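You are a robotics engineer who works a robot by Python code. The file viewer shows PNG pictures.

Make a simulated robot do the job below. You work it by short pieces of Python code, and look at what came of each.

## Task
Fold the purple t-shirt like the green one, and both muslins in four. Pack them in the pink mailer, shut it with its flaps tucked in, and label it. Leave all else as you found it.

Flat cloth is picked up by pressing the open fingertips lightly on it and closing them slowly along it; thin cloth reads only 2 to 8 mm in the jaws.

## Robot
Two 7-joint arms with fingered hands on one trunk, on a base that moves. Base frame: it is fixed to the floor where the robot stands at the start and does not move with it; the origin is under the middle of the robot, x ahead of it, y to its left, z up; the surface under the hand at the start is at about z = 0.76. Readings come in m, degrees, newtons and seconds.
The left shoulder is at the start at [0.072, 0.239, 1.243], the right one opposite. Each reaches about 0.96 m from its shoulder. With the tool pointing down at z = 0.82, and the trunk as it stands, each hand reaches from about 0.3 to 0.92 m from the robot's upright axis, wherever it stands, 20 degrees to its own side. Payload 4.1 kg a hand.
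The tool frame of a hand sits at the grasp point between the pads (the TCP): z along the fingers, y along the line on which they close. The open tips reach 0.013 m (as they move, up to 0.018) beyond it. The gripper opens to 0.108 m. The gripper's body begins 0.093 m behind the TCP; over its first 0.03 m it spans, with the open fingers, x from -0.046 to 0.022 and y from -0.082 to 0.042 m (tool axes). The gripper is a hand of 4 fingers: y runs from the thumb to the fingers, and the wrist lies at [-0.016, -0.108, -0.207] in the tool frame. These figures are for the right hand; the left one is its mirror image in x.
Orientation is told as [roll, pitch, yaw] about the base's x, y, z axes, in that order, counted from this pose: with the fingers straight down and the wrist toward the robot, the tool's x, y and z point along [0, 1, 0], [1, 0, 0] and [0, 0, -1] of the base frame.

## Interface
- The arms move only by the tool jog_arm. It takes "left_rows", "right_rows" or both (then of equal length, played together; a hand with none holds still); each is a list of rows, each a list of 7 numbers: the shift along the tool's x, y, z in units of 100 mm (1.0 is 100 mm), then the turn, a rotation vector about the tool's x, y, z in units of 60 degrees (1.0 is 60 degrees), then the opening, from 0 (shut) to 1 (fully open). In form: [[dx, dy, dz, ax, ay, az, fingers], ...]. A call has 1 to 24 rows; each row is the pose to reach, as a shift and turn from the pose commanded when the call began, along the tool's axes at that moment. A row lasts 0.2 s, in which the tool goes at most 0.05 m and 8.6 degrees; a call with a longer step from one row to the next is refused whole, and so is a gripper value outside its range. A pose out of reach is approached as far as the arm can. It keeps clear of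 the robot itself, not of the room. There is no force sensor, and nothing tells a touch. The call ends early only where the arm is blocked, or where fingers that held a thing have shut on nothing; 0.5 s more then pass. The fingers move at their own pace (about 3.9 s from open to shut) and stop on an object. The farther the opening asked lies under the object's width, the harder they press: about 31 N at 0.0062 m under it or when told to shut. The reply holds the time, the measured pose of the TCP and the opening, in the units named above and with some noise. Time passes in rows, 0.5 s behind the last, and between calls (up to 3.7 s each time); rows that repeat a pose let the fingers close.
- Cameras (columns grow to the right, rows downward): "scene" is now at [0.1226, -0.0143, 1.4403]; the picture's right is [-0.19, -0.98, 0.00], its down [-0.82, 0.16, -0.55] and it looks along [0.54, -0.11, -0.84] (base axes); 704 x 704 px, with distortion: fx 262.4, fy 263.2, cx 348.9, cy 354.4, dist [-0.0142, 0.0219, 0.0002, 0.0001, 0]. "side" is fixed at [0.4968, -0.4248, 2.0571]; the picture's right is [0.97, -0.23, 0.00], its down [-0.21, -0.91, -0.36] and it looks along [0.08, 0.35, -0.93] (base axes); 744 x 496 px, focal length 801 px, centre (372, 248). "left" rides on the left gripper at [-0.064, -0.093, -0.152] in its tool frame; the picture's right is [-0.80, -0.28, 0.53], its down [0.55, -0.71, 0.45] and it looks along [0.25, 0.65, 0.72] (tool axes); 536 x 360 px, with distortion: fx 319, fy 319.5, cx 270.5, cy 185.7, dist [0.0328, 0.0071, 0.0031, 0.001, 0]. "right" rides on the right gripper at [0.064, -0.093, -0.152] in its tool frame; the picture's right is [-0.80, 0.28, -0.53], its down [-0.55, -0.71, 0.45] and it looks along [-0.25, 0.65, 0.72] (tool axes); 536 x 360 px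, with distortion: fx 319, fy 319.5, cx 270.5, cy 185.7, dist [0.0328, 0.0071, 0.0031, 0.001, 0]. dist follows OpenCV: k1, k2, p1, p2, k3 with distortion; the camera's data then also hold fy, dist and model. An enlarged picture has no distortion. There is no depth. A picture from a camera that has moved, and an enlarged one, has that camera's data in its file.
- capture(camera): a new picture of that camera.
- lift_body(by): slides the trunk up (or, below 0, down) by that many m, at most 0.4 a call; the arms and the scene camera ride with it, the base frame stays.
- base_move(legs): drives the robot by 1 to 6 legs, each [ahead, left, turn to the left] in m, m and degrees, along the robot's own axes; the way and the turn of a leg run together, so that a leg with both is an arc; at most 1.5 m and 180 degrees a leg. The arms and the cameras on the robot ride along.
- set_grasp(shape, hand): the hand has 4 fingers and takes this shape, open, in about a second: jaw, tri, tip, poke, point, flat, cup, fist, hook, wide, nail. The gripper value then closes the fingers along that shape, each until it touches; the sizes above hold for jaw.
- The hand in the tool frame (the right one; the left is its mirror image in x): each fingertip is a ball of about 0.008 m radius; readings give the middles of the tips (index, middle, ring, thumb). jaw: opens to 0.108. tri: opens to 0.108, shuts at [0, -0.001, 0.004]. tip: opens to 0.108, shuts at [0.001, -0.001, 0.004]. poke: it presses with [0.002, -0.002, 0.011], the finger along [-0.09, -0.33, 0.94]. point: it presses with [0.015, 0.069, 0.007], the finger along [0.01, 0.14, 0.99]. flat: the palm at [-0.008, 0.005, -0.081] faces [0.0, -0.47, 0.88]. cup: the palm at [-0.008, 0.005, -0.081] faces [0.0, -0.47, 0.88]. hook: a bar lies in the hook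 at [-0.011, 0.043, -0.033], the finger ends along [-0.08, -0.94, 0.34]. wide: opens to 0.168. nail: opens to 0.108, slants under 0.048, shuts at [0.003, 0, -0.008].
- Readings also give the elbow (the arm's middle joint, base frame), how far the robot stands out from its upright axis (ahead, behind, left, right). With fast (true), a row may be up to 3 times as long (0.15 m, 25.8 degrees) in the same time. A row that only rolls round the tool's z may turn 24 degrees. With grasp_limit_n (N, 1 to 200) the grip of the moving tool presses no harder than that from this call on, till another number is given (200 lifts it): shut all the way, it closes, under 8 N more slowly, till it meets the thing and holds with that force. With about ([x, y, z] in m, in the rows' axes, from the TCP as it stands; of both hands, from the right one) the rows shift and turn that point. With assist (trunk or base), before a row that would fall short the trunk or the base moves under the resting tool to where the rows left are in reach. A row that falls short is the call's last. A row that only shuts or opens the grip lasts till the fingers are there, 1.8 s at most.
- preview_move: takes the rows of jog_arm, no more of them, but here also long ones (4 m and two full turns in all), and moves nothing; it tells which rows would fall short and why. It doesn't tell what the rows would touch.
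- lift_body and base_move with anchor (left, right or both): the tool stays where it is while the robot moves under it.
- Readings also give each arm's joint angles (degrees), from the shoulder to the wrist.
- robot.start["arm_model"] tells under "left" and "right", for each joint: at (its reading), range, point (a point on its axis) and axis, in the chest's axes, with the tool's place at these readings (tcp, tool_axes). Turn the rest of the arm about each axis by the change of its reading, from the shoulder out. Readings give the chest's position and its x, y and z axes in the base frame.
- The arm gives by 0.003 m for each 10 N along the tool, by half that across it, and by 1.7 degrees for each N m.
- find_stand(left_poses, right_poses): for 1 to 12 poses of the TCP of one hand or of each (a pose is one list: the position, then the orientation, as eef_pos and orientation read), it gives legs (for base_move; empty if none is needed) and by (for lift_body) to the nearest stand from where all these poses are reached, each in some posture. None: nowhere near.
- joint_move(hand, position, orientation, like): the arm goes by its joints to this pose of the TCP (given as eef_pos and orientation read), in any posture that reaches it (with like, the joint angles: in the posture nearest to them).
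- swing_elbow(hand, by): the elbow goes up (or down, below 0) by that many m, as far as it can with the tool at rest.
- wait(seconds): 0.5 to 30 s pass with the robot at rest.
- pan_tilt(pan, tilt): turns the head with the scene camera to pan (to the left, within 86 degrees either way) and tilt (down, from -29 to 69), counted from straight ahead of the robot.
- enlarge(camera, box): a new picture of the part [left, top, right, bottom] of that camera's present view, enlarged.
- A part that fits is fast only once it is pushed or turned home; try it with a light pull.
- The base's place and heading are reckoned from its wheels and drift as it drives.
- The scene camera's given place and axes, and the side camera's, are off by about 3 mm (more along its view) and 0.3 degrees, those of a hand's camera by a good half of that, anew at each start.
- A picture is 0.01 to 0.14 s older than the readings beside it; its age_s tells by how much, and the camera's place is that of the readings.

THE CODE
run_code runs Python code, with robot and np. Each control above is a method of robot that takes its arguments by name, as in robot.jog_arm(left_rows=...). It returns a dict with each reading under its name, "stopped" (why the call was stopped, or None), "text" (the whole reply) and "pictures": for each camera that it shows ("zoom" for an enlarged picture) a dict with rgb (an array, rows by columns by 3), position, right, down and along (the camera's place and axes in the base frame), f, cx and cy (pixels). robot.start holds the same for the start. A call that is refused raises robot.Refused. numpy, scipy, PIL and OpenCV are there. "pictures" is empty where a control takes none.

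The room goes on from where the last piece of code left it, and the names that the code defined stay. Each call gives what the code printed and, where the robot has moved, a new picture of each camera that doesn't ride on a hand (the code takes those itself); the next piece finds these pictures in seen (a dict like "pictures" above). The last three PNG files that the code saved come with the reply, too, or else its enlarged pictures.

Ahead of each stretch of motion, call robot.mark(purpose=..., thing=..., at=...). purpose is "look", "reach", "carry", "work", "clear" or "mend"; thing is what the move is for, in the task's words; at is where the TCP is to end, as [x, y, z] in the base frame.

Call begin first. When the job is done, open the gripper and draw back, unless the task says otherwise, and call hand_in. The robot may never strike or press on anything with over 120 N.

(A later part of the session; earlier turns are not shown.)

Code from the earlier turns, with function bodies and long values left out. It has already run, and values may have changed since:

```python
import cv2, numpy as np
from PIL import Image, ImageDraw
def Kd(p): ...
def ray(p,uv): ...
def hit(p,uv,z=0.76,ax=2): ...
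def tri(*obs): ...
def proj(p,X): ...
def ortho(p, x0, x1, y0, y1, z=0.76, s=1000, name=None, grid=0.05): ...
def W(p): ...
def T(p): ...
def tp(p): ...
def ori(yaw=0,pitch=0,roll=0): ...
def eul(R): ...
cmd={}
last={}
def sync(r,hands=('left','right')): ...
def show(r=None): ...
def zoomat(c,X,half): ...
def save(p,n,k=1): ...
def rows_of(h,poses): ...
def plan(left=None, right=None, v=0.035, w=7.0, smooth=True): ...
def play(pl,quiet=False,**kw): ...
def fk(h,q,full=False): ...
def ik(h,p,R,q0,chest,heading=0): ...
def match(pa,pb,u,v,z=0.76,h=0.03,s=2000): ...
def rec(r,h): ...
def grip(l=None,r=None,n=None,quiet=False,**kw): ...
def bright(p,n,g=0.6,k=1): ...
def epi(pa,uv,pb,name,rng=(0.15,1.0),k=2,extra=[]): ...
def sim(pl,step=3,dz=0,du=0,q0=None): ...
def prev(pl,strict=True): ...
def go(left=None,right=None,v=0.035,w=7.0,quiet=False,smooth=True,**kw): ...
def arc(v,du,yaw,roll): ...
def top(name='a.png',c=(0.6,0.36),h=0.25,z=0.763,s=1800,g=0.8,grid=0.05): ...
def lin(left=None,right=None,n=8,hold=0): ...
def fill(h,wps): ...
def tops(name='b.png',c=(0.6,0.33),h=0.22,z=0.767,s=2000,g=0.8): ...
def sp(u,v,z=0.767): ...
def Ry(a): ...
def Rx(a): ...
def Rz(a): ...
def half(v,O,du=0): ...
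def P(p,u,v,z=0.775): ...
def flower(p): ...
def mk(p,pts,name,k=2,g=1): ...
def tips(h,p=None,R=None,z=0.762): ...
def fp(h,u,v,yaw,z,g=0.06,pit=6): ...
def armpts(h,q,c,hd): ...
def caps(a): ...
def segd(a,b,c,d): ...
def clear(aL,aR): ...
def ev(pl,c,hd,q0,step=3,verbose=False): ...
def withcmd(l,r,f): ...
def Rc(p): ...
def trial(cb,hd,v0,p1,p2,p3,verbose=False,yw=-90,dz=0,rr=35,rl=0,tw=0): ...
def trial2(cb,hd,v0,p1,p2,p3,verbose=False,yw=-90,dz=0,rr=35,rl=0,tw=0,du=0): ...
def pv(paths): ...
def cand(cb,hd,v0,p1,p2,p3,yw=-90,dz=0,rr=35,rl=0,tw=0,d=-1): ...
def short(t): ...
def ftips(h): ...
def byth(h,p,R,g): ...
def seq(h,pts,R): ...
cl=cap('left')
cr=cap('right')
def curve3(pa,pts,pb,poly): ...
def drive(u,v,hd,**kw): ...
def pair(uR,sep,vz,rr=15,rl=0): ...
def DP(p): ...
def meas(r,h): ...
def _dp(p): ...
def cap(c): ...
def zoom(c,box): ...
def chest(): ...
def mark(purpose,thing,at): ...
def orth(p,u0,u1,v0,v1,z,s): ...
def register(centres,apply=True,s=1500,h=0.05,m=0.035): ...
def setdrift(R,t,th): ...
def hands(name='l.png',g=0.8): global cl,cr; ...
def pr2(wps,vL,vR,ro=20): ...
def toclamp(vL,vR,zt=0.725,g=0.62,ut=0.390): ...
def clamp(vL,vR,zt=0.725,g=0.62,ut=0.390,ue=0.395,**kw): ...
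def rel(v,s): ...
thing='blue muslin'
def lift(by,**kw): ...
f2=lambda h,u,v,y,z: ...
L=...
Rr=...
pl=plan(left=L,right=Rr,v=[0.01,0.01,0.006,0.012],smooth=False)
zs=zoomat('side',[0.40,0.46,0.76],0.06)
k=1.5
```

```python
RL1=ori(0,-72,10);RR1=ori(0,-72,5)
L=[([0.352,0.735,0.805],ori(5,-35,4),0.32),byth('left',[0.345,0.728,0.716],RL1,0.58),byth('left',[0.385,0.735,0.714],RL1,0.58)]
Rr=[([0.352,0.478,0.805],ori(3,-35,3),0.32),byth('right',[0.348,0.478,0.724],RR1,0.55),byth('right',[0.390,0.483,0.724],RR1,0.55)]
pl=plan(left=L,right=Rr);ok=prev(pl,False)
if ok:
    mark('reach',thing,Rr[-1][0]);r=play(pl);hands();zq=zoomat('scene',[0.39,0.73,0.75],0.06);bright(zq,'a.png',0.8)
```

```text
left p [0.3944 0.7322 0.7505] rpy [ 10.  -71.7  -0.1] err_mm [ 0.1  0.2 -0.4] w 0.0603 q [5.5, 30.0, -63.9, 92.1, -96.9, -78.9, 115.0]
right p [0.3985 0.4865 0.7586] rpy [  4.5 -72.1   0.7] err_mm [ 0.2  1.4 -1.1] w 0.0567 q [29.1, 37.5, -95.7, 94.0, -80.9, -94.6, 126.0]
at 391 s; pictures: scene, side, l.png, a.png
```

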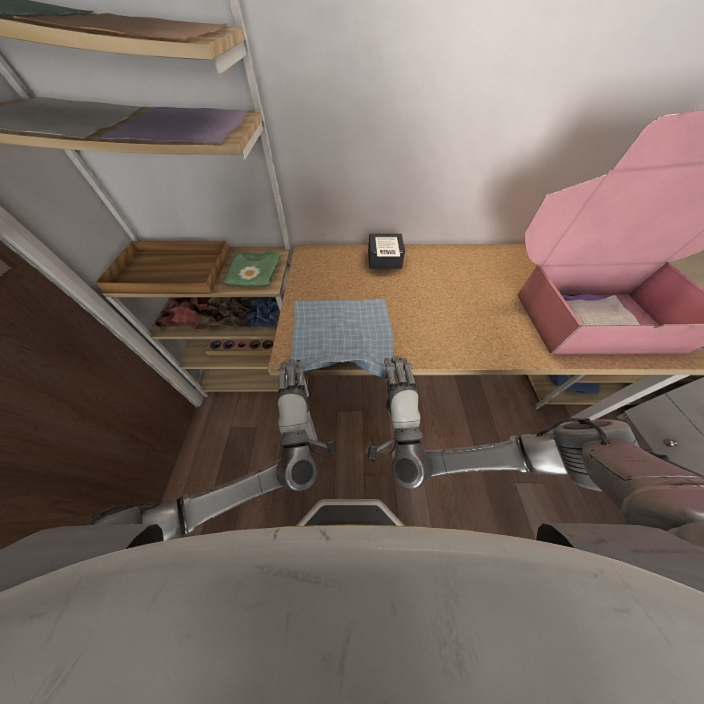

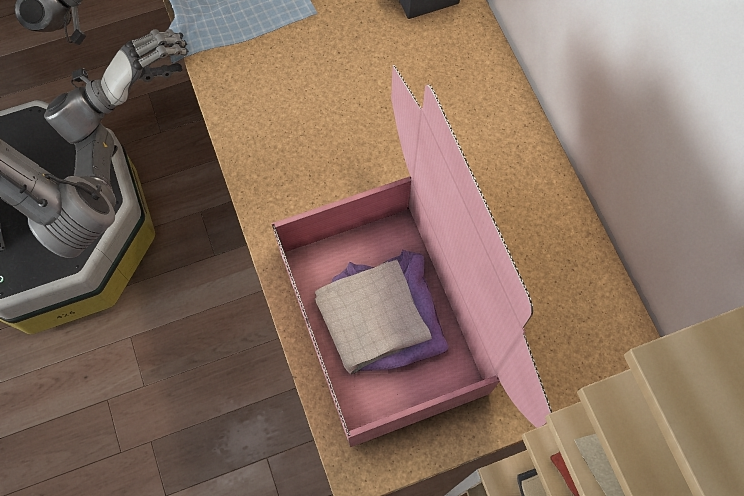

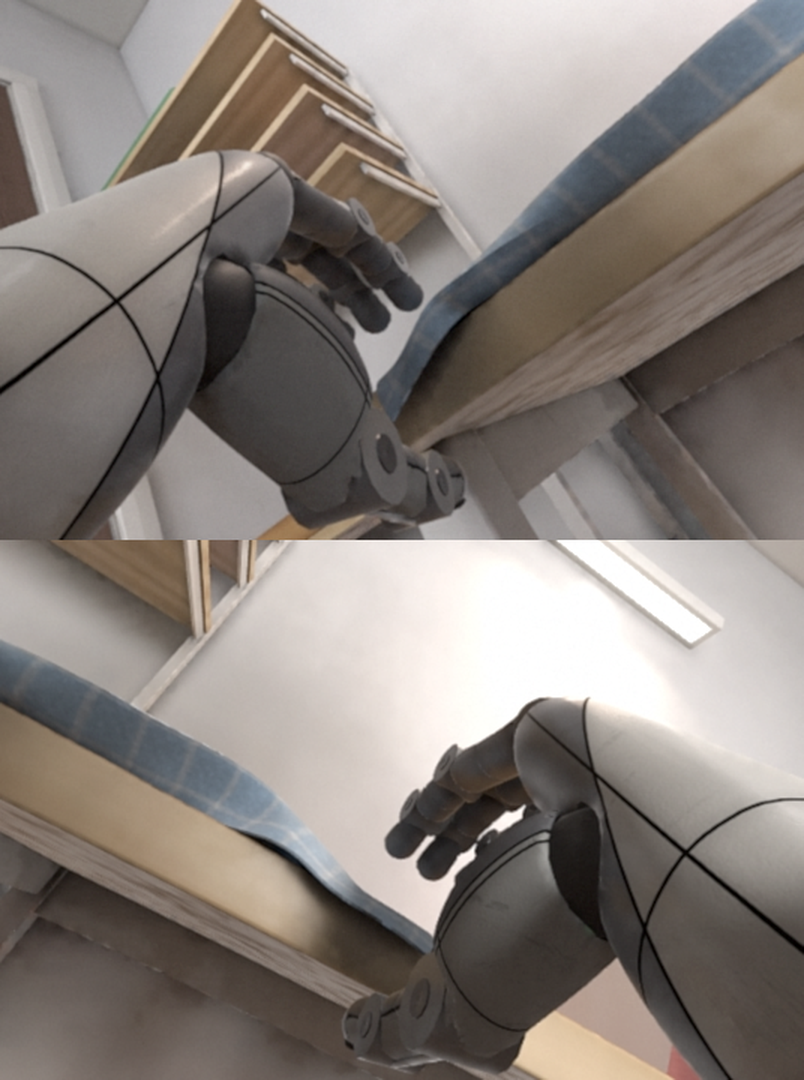

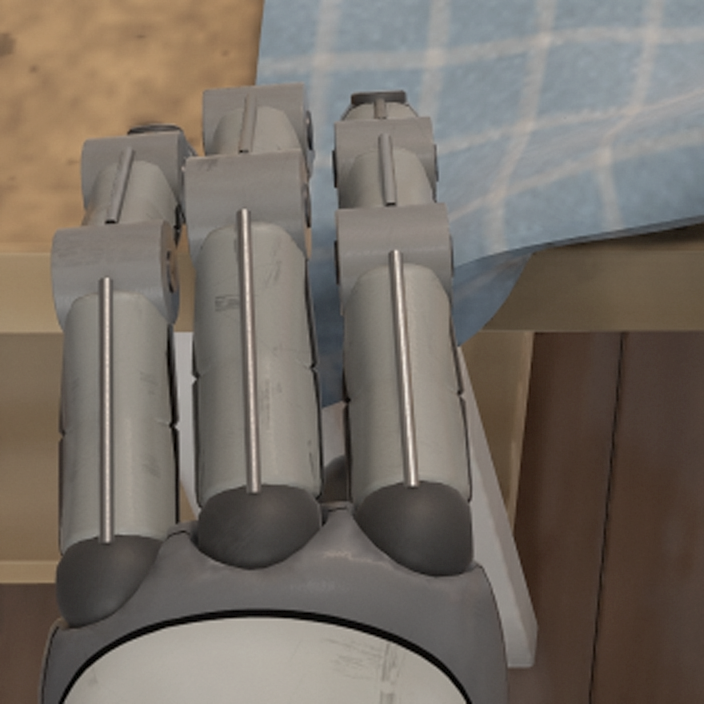

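```python
print(hit(zq,(330,402),0.742),hit(zq,(255,85),0.762),hit(zq,(600,250),0.761))
pl={'left':seq('left',[([0.385,0.735,0.714],0.58,0),([0.3945,0.735,0.724],0.5,2),([0.3945,0.735,0.752],0.25,5),([0.3935,0.735,0.760],0.0,5),([0.3935,0.735,0.760],0.0,2)],RL1),
    'right':seq('right',[([0.390,0.483,0.724],0.55,0),([0.3955,0.483,0.732],0.5,2),([0.3955,0.483,0.752],0.25,5),([0.395,0.483,0.760],0.0,5),([0.395,0.483,0.760],0.0,2)],RR1)}
prev(pl);mark('reach',thing,pl['right'][-1][0]);r=play(pl,grasp_limit_n=14);hands()
```

```text
[0.3867 0.7363 0.742 ] [0.4393 0.7524 0.762 ] [0.4056 0.6892 0.761 ]
left p [0.3935 0.7359 0.7688] rpy [ 10.  -71.7  -0.1] err_mm [ 0.2  0.4 -0.7] w 0.0 q [5.2, 31.2, -63.1, 95.8, -96.2, -77.9, 112.5]
right p [0.3954 0.4841 0.7685] rpy [  4.6 -72.2   0.6] err_mm [ 0.4  2.4 -1. ] w 0.0 q [29.0, 38.5, -95.3, 96.3, -81.2, -94.4, 124.8]
at 395 s; pictures: scene, side, l.png
```

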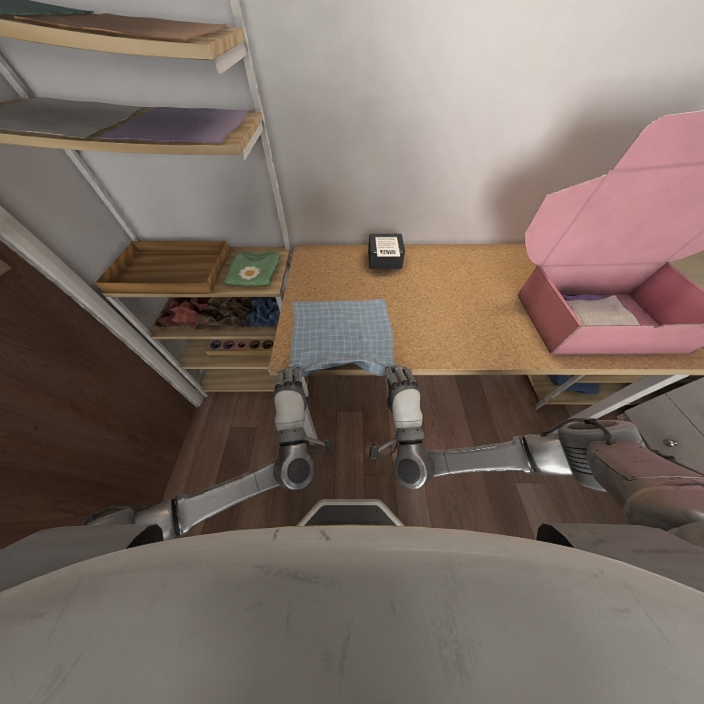

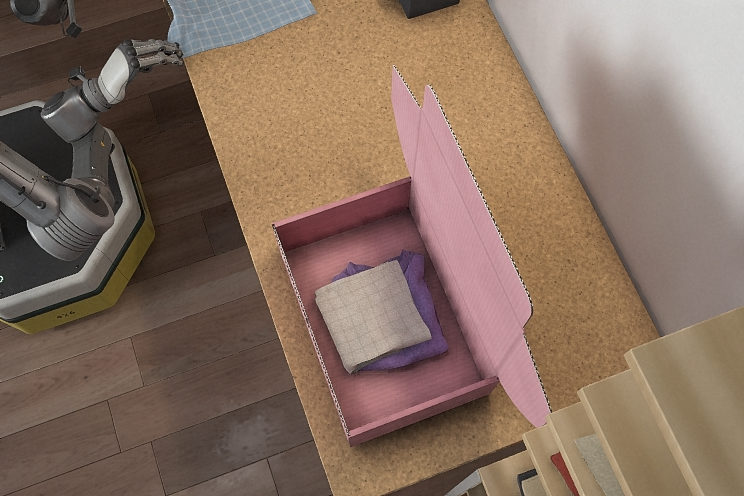

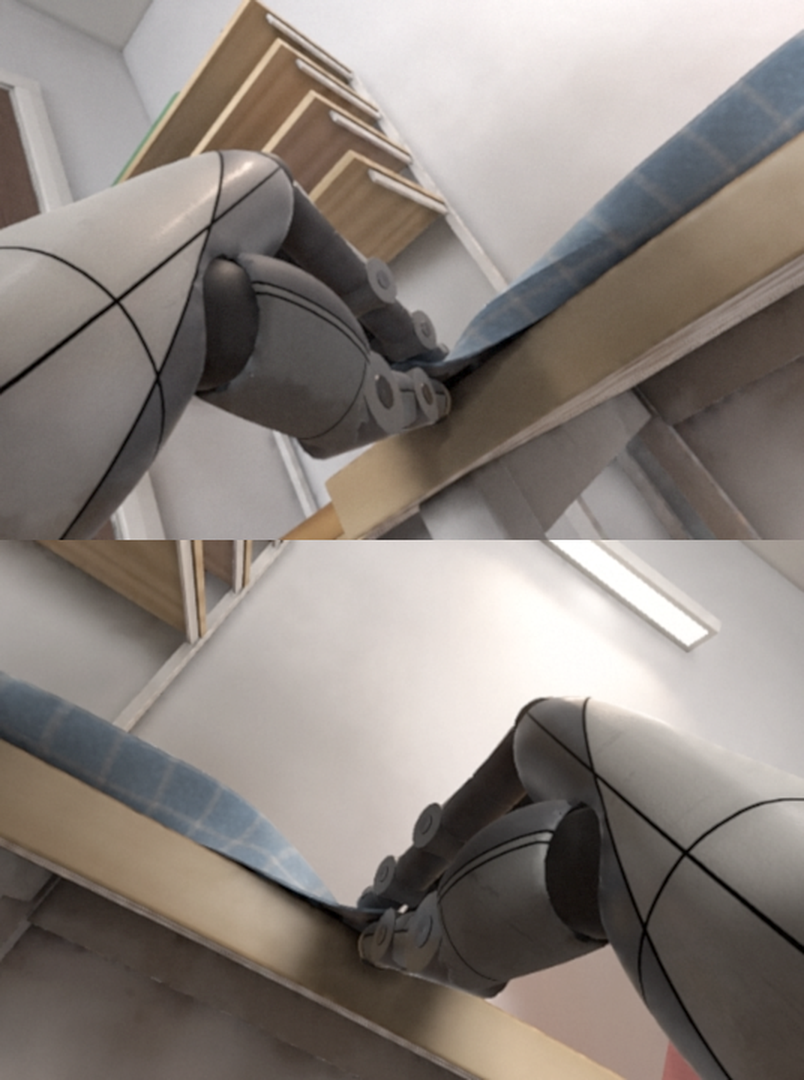

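```python
L=[([0.42,0.742,0.84],ori(0,-55,5)),([0.475,0.765,0.92],ori(0,-30,-2)),([0.52,0.785,0.975],ori(0,-10,-5))]
Rr=[([0.42,0.488,0.84],ori(0,-55,9)),([0.475,0.509,0.92],ori(0,-30,13)),([0.52,0.528,0.975],ori(0,-10,15))]
pl=plan(left=L,right=Rr,v=0.028);prev(pl)
mark('carry',thing,[0.52,0.528,1.065]);r=play(pl);lift(0.09);show()
za=zoomat('scene',[0.52,0.655,0.95],0.22);bright(za,'a.png',0.8);hands()
```

```text
left p [0.521  0.7861 0.9743] rpy [ -5.  -10.    0.1] err_mm [ 1.   1.1 -0.7] w 0.0 q [39.3, 43.6, -31.0, 131.1, 28.8, -96.5, 60.5]
right p [0.5206 0.5303 0.9743] rpy [ 14.8 -10.1  -0. ] err_mm [ 0.6  2.3 -0.7] w 0.0 q [65.6, 52.2, -68.0, 129.9, 31.2, -78.5, 98.0]
left p [0.5215 0.7857 1.0631] rpy [ -5.  -10.    0.1] err_mm [0. 0. 0.] w 0.0 q [39.2, 43.9, -31.6, 131.1, 28.5, -96.0, 60.9]
right p [0.5212 0.5304 1.0629] rpy [ 14.8 -10.2  -0.1] err_mm [0. 0. 0.] w 0.0 q [65.5, 52.2, -68.4, 129.9, 30.6, -78.3, 98.3]
at 400 s; pictures: scene, side, a.png, l.png
```

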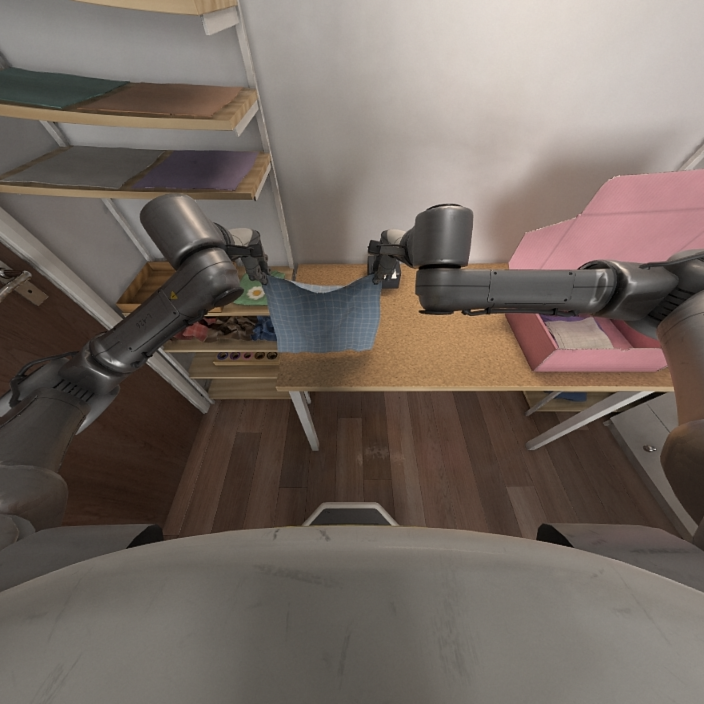

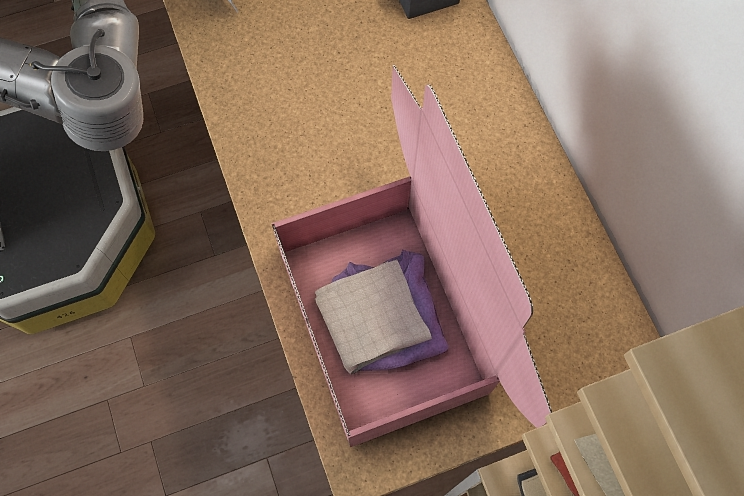

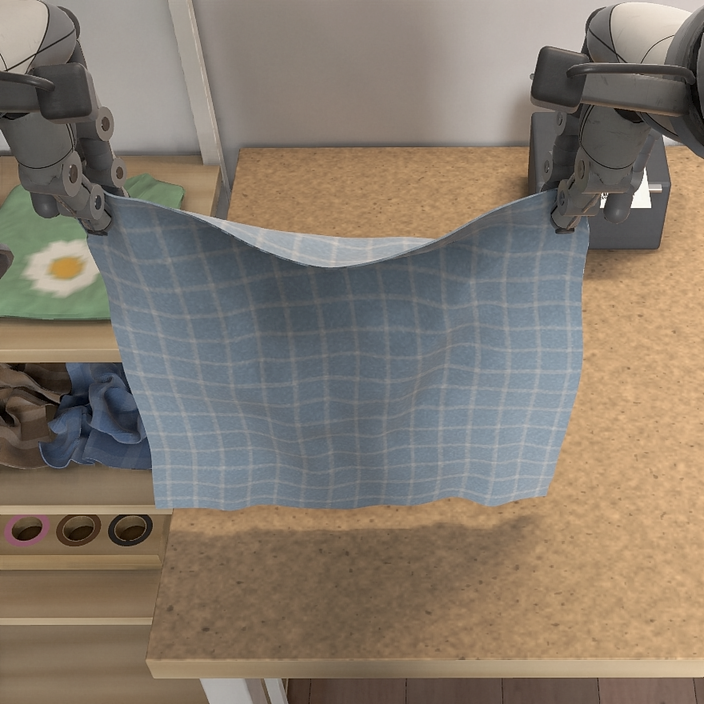

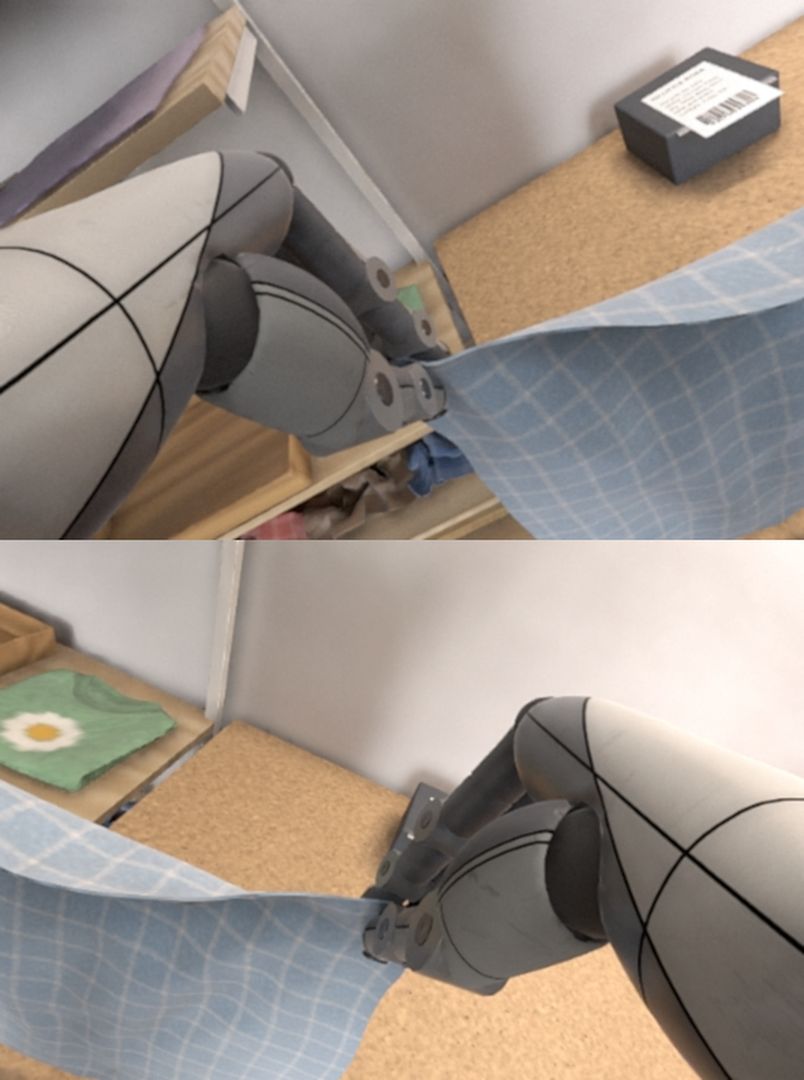

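```python
mark('carry',thing,[0.32,0.27,1.063])
r=drive(-0.03,0.78,-50)
register([(0.92,0.30),(0.93,0.2),(0.55,0.15),(0.5,0.45),(0.74,0.42),(0.75,0.25),(0.62,0.45)])
show()
def pair(uR,sep,vz,rr=15,rl=0):
    L=[([uR+sep,v,z],ori(-90,p,rl)) for v,z,p in vz];R=[([uR,v,z],ori(-90,p,rr)) for v,z,p in vz];return L,R
L,Rr=pair(0.393,0.264,[(0.505,1.06,-5),(0.47,1.037,0),(0.39,0.977,0),(0.315,0.912,0),(0.275,0.887,0)],rl=-3)
L=[([0.585,0.48,1.063],ori(-70,-8,-4))]+L;Rr=[([0.343,0.392,1.063],ori(-70,-8,15))]+Rr
pl=plan(left=L,right=Rr,v=[0.025,0.025,0.02,0.025,0.025,0.02])
print(len(pl['left']),max(np.linalg.norm(a[0]-b[0]) for a,b in zip(pl['left'],pl['right'])),prev(pl,False));Image.new('RGB',(8,8)).save('a.png')
```

```text
None (array([-0.0344,  0.7709,  1.244 ]), np.float64(-50.602024366135836))
(0.92, 0.3) 0.19 [0.0103 0.0123]
(0.93, 0.2) 0.11 [0.0097 0.0243]
(0.55, 0.15) 0.11 [-0.0317  0.033 ]
(0.5, 0.45) 0.35 [0.0077 0.005 ]
(0.74, 0.42) 0.47 [0.0077 0.009 ]
(0.75, 0.25) 0.09 [-0.023   0.0237]
(0.62, 0.45) 0.88 [0.007 0.007]
th 0.95 shift [0.0074 0.007 ]
left p [0.5129 0.423  1.0638] rpy [ -5.  -10.  -49.7] err_mm [-0.  0.  0.] w 0.0 q [39.2, 44.0, -31.5, 131.2, 28.5, -96.0, 60.9]
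right p [0.3174 0.2577 1.0639] rpy [ 14.8 -10.2 -49.8] err_mm [ 0. -0.  0.] w 0.0 q [65.5, 52.3, -68.4, 130.0, 30.7, -78.3, 98.2]
25 0.264 True
at 404 s; pictures: scene, side, a.png
```

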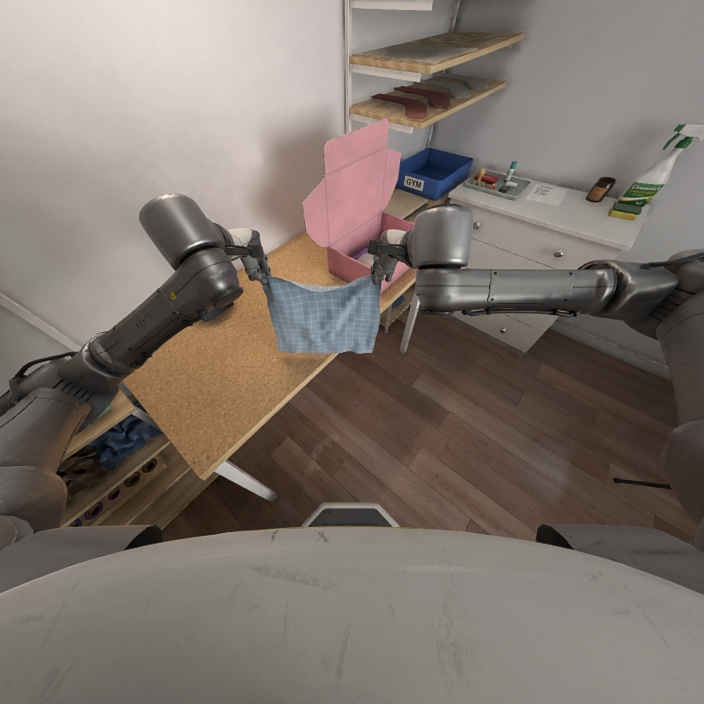

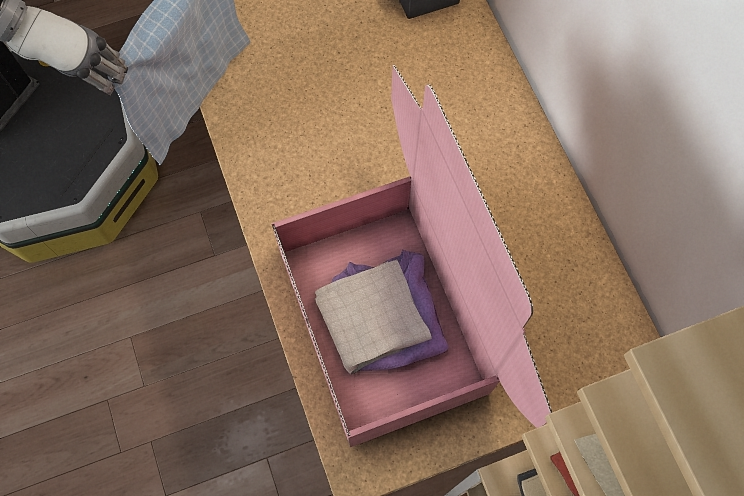

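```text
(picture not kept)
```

```python
mark('work',thing,Rr[-1][0]);r=play(pl)
print(DP(T(np.array(last['left_elbow']))))
top('a.png',c=(0.53,0.40),h=0.22,z=0.762,s=1800);tops('b.png',c=(0.53,0.35),h=0.22,z=0.762,s=1800)
```

```text
left p [0.6563 0.2742 0.8876] rpy [ -2.9   0.1 -90. ] err_mm [-0.7 -0.8  0.6] w 0.0 q [56.8, 30.1, -36.4, 58.0, 66.4, -61.0, -17.0]
right p [0.3912 0.2741 0.887 ] rpy [ 14.8  -0.1 -90. ] err_mm [-1.8 -0.9  0. ] w 0.0 q [82.6, 27.8, -103.1, 103.9, 42.5, -83.2, 152.6]
[0.5054 0.6822 1.096 ]
at 411 s; pictures: scene, side, a.png, b.png
```

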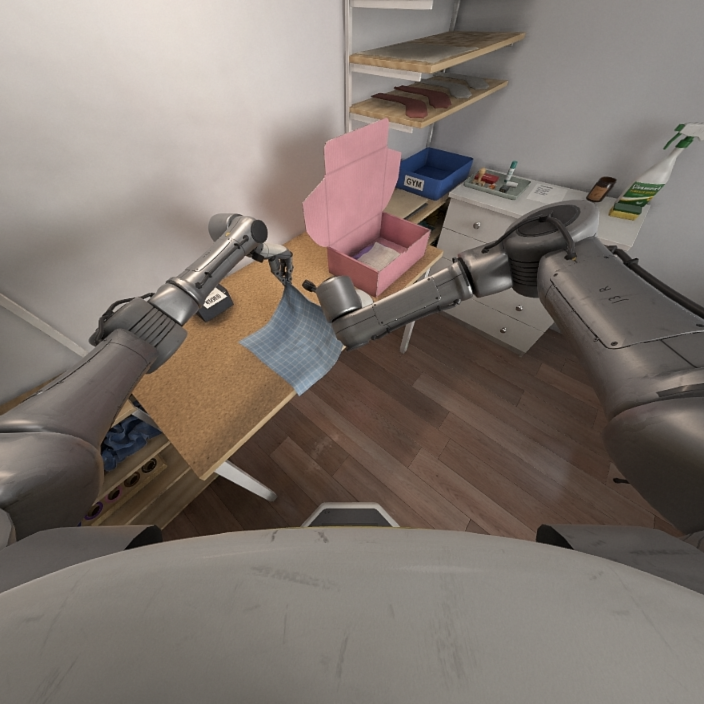

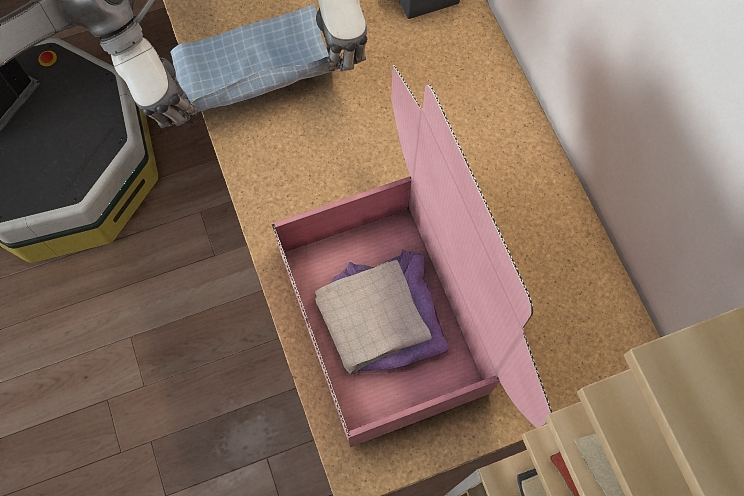

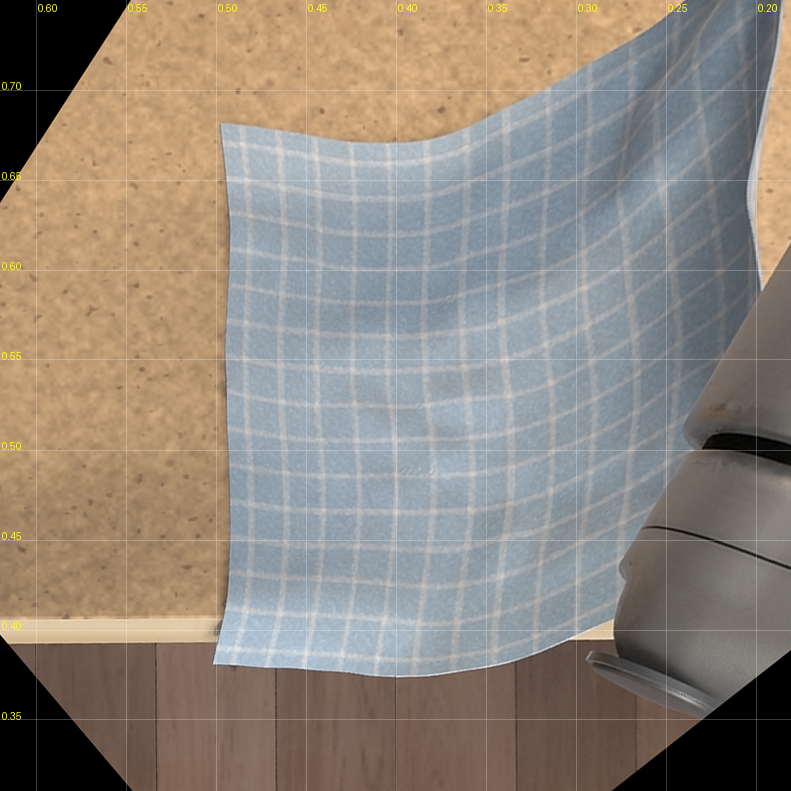

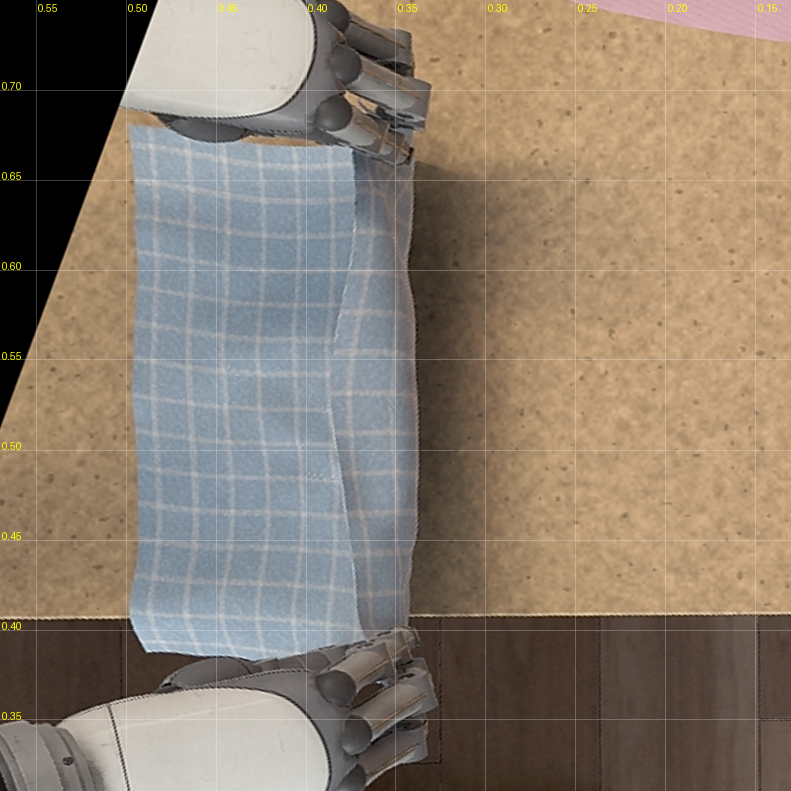

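```python
vz=[(0.33,0.883,-5),(0.39,0.858,-14),(0.44,0.818,-24),(0.465,0.783,-28)]
L=[([0.657+0.004*k,v+0.005*k,z],ori(-90,p,-3)) for (v,z,p),k in zip(vz,(0.3,0.6,0.9,1))]
Rr=[([0.393+0.002*k,v-0.004*k,z+0.001],ori(-90,p,15)) for (v,z,p),k in zip(vz,(0.3,0.6,0.9,1))]
pl=plan(left=L,right=Rr,v=0.022);prev(pl)
mark('work',thing,Rr[-1][0]);r=play(pl)
top('a.png',c=(0.53,0.42),h=0.22,z=0.764,s=1800);tops('b.png',c=(0.53,0.38),h=0.22,z=0.764,s=1800);hands()
```

```text
left p [0.6601 0.4693 0.7829] rpy [ -3.  -28.1 -90.2] err_mm [-0.9 -0.7 -0.1] w 0.0 q [17.2, 41.7, -14.8, 83.6, 91.3, -40.3, -51.0]
right p [0.394 0.46  0.784] rpy [ 14.9 -28.3 -89.8] err_mm [-1. -1.  0.] w 0.0 q [67.8, -7.6, -116.3, 83.4, 28.2, -115.6, 163.9]
at 415 s; pictures: scene, side, a.png, b.png, l.png
```

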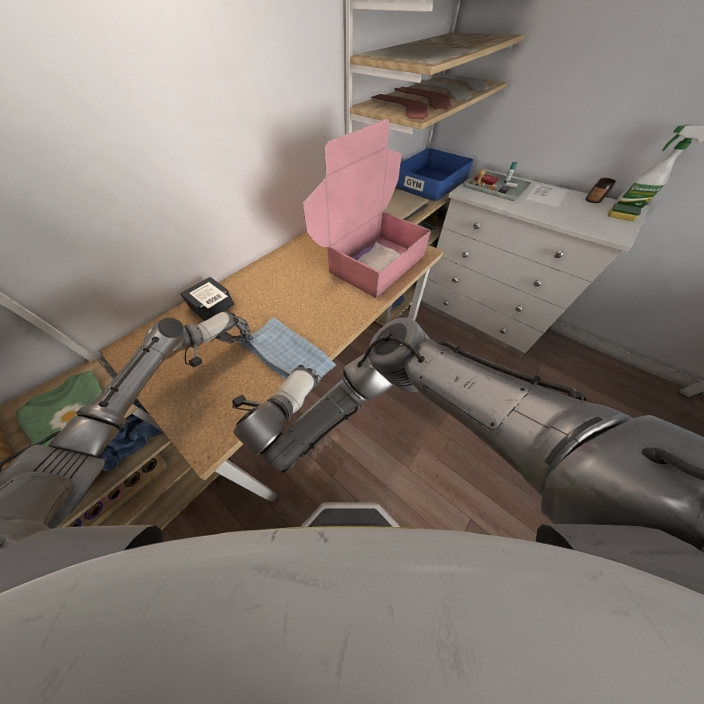

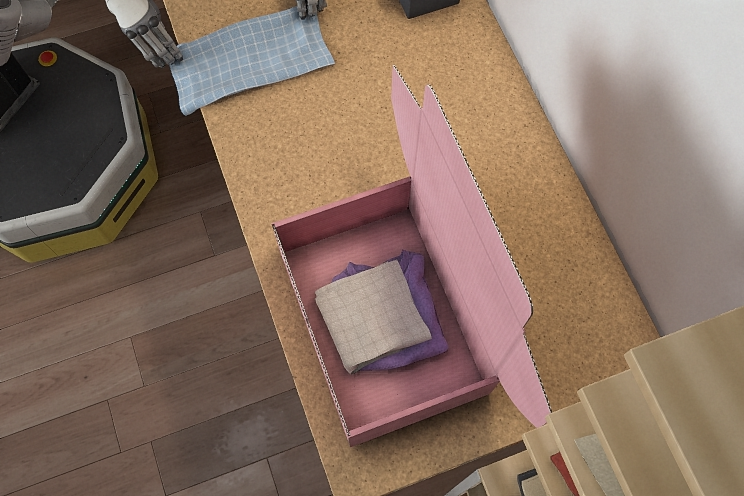

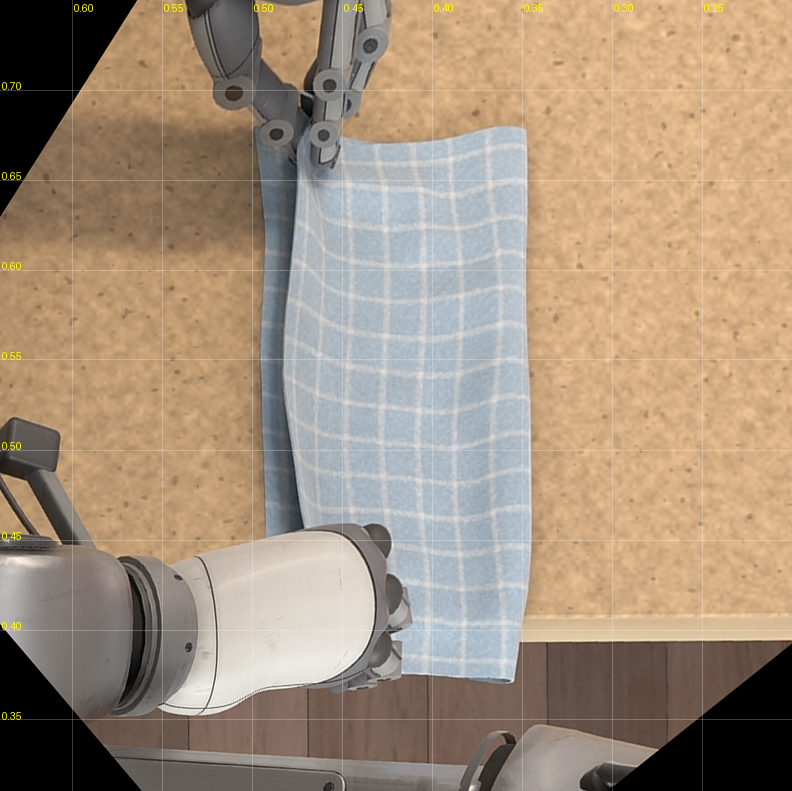

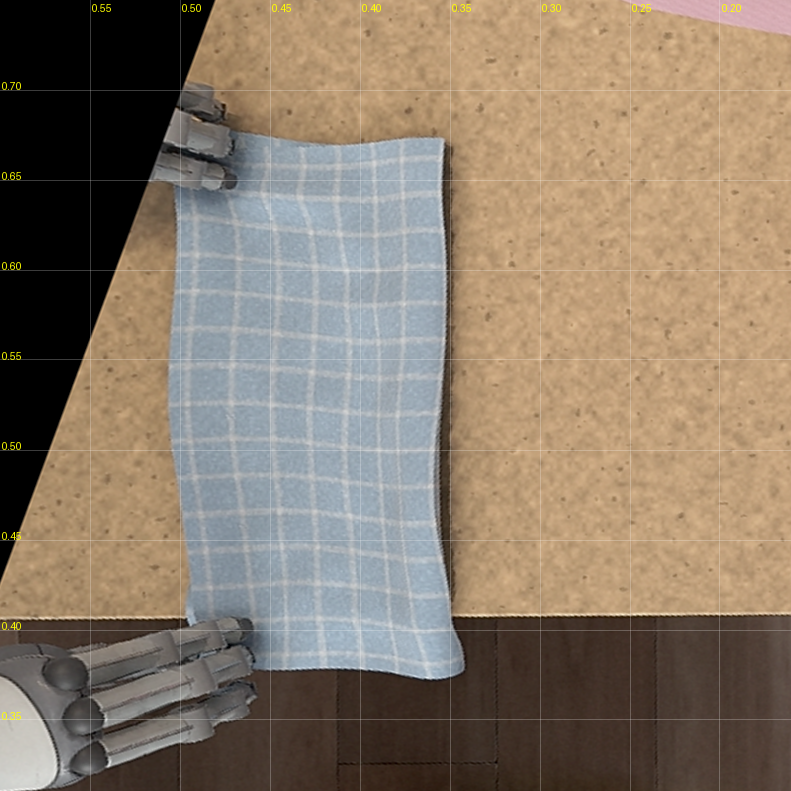

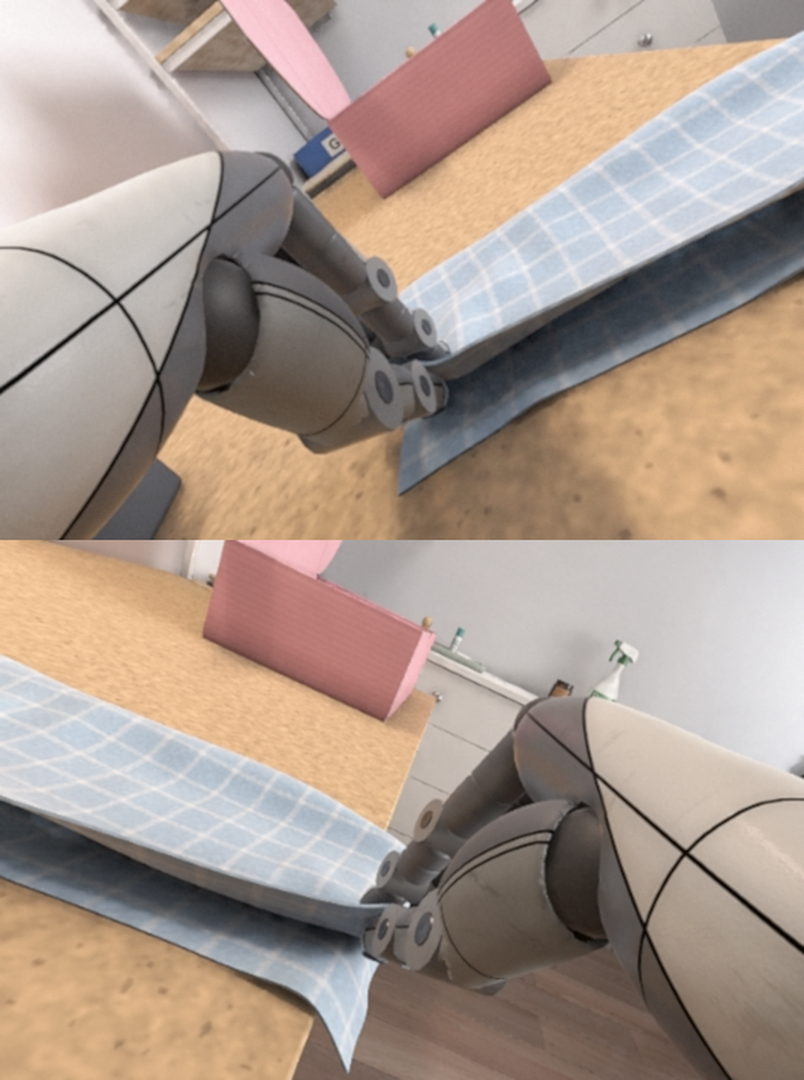

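```python
pL=cmd['left'][0].copy();pR=cmd['right'][0].copy()
def rel(p,y,ro,du=0):
    return [(p+[du,-0.003,0.0],ori(y,-28,ro),0.0),(p+[du,-0.003,0.001],ori(y,-28,ro),0.16),(p+[du,0.031,0.006],ori(y,-22,ro),0.22),(p+[du,0.045,0.07],ori(y+18,-10,ro),0.3)]
pl=plan(left=rel(pL,-90,-3),right=rel(pR,-90,15,0.002),v=[0.005,0.01,0.009,0.025]);prev(pl)
mark('clear',thing,pl['right'][-1][0]);r=play(pl)
top('a.png',c=(0.53,0.42),h=0.22,z=0.764,s=1800);tops('b.png',c=(0.53,0.38),h=0.22,z=0.764,s=1800);hands()
```

```text
left p [0.6606 0.5143 0.8533] rpy [ -2.8 -10.  -71.9] err_mm [-0.4 -0.7  0.3] w 0.0297 q [14.7, 48.9, -18.5, 104.9, 49.1, -52.0, 7.2]
right p [0.3957 0.5053 0.8543] rpy [ 14.9 -10.1 -71.9] err_mm [-1.3 -0.7  0.3] w 0.0321 q [71.6, 5.1, -103.8, 107.7, 23.6, -105.8, 151.2]
at 417 s; pictures: scene, side, a.png, b.png, l.png
```

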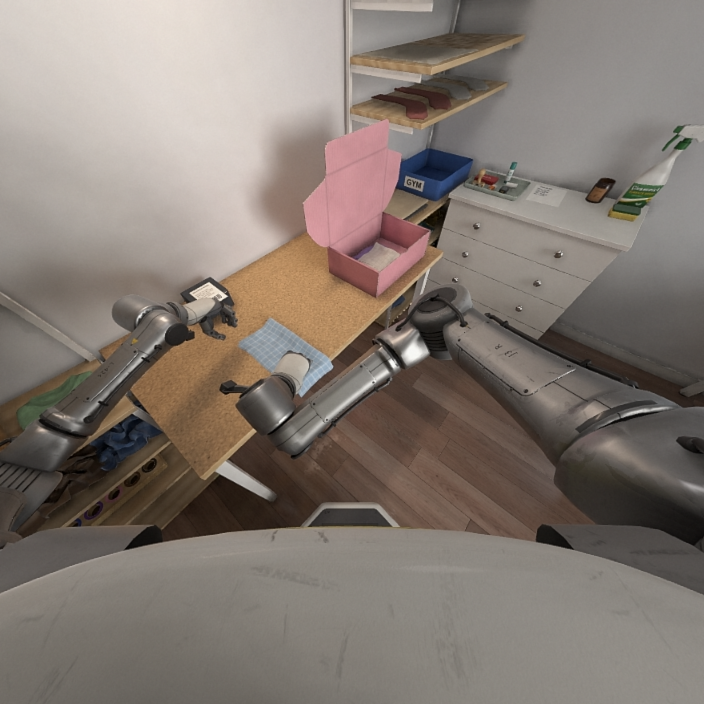

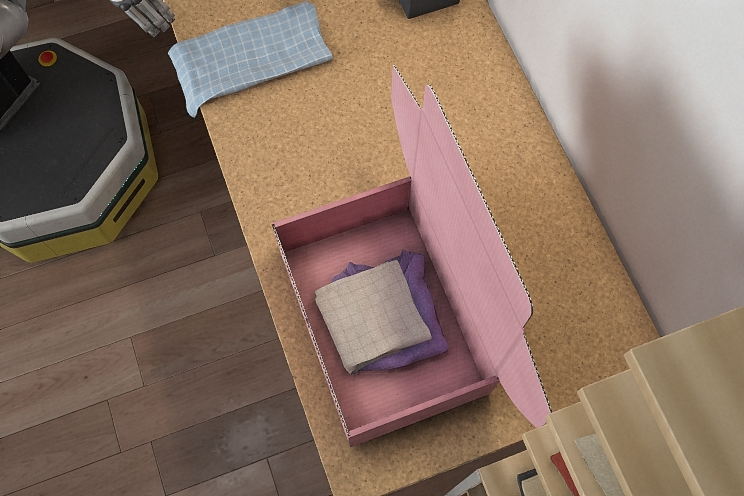

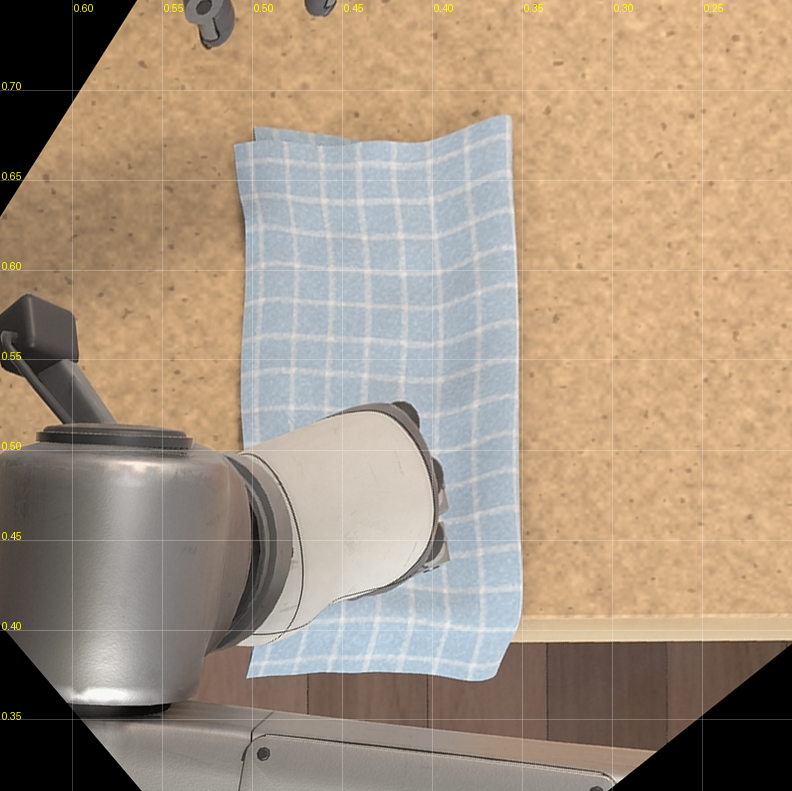

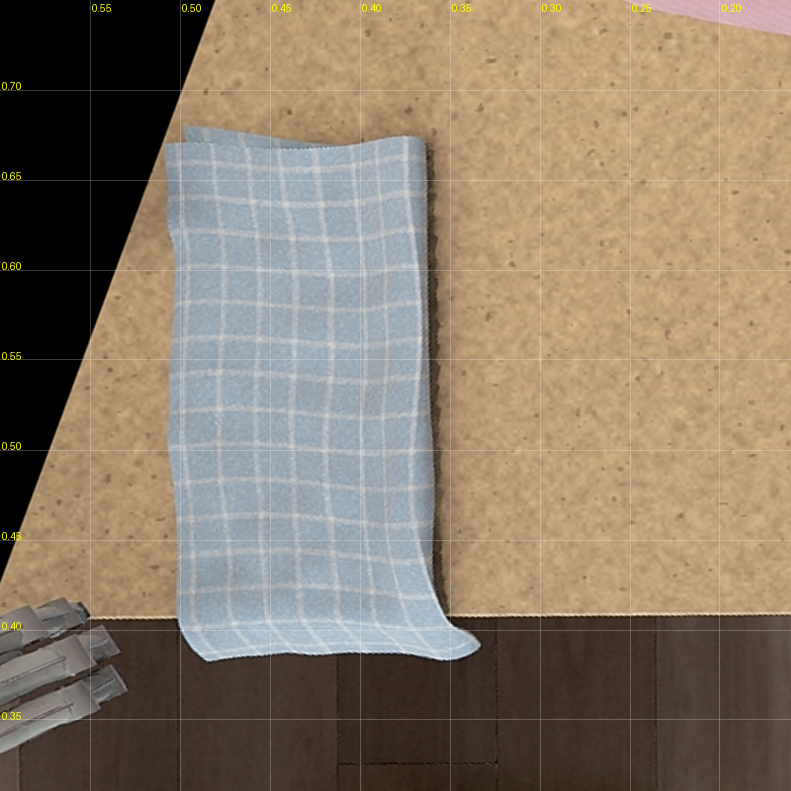

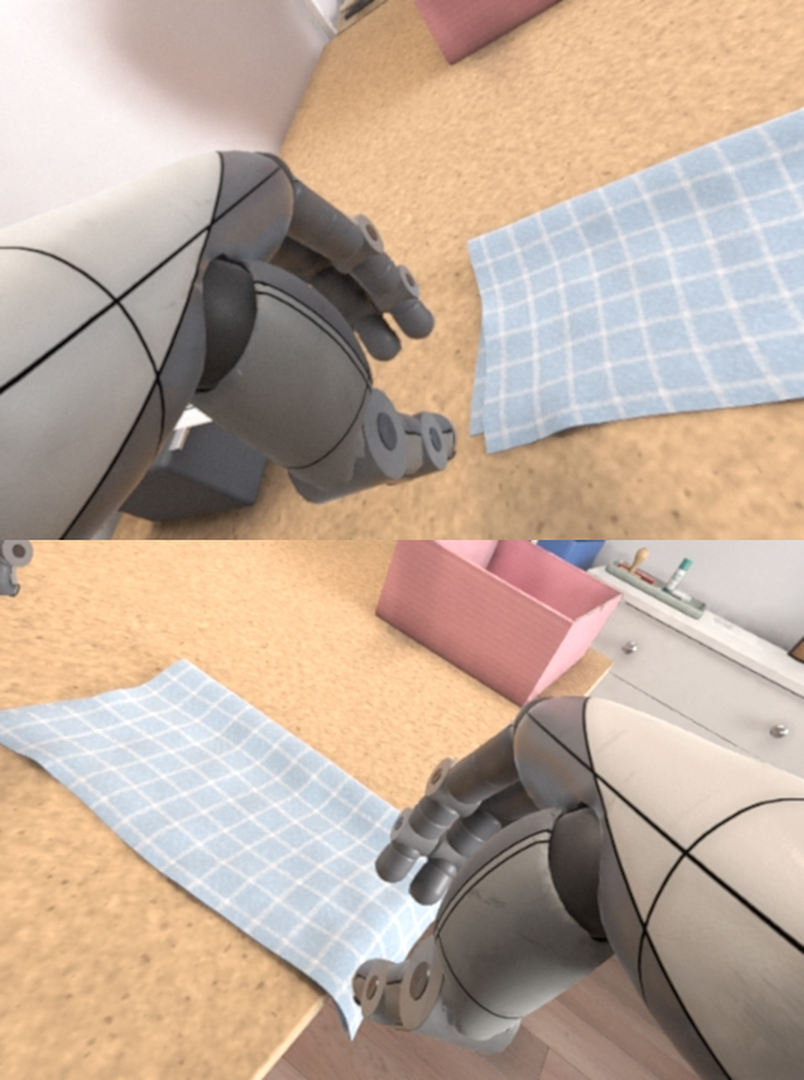

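```python
sc_old=zoomat('scene',[0.39,0.43,0.75],0.09);cr_old=cr
mark('reach',thing,[0.365,0.55,0.855])
r=drive(-0.10,0.345,-1)
register([(0.92,0.30),(0.78,0.33),(0.93,0.2),(0.60,0.43),(0.74,0.42),(0.75,0.52)]);show()
zs=zoomat('side',[0.39,0.43,0.755],0.075); bright(zs,'b.png',0.8)
zl=zoomat('scene',[0.39,0.43,0.755],0.09); bright(zl,'c.png',0.8);bright(sc_old,'a.png',0.8)
```

```text
None (array([-0.106 ,  0.3531,  1.2445]), np.float64(-0.2998161762429532))
(0.92, 0.3) 0.9 [-0.003  -0.0223]
(0.78, 0.33) 0.62 [-0.0023 -0.0197]
(0.93, 0.2) 0.9 [-0.0057 -0.0217]
(0.6, 0.43) 0.56 [0.0003 0.0043]
(0.74, 0.42) 0.91 [-0.0003 -0.0197]
(0.75, 0.52) 0.12 [ 0.0043 -0.033 ]
th -3.14 shift [-0.0022 -0.0158]
left p [0.5564 0.7093 0.8532] rpy [ -2.8 -10.  -25.7] err_mm [0. 0. 0.] w 0.0303 q [14.7, 49.0, -18.5, 104.9, 49.2, -52.0, 7.1]
right p [0.3797 0.5117 0.8541] rpy [ 14.9 -10.2 -25.7] err_mm [-0.  0.  0.] w 0.0324 q [71.6, 5.0, -103.8, 107.6, 23.6, -105.9, 151.2]
at 420 s; pictures: scene, side, b.png, c.png, a.png
```

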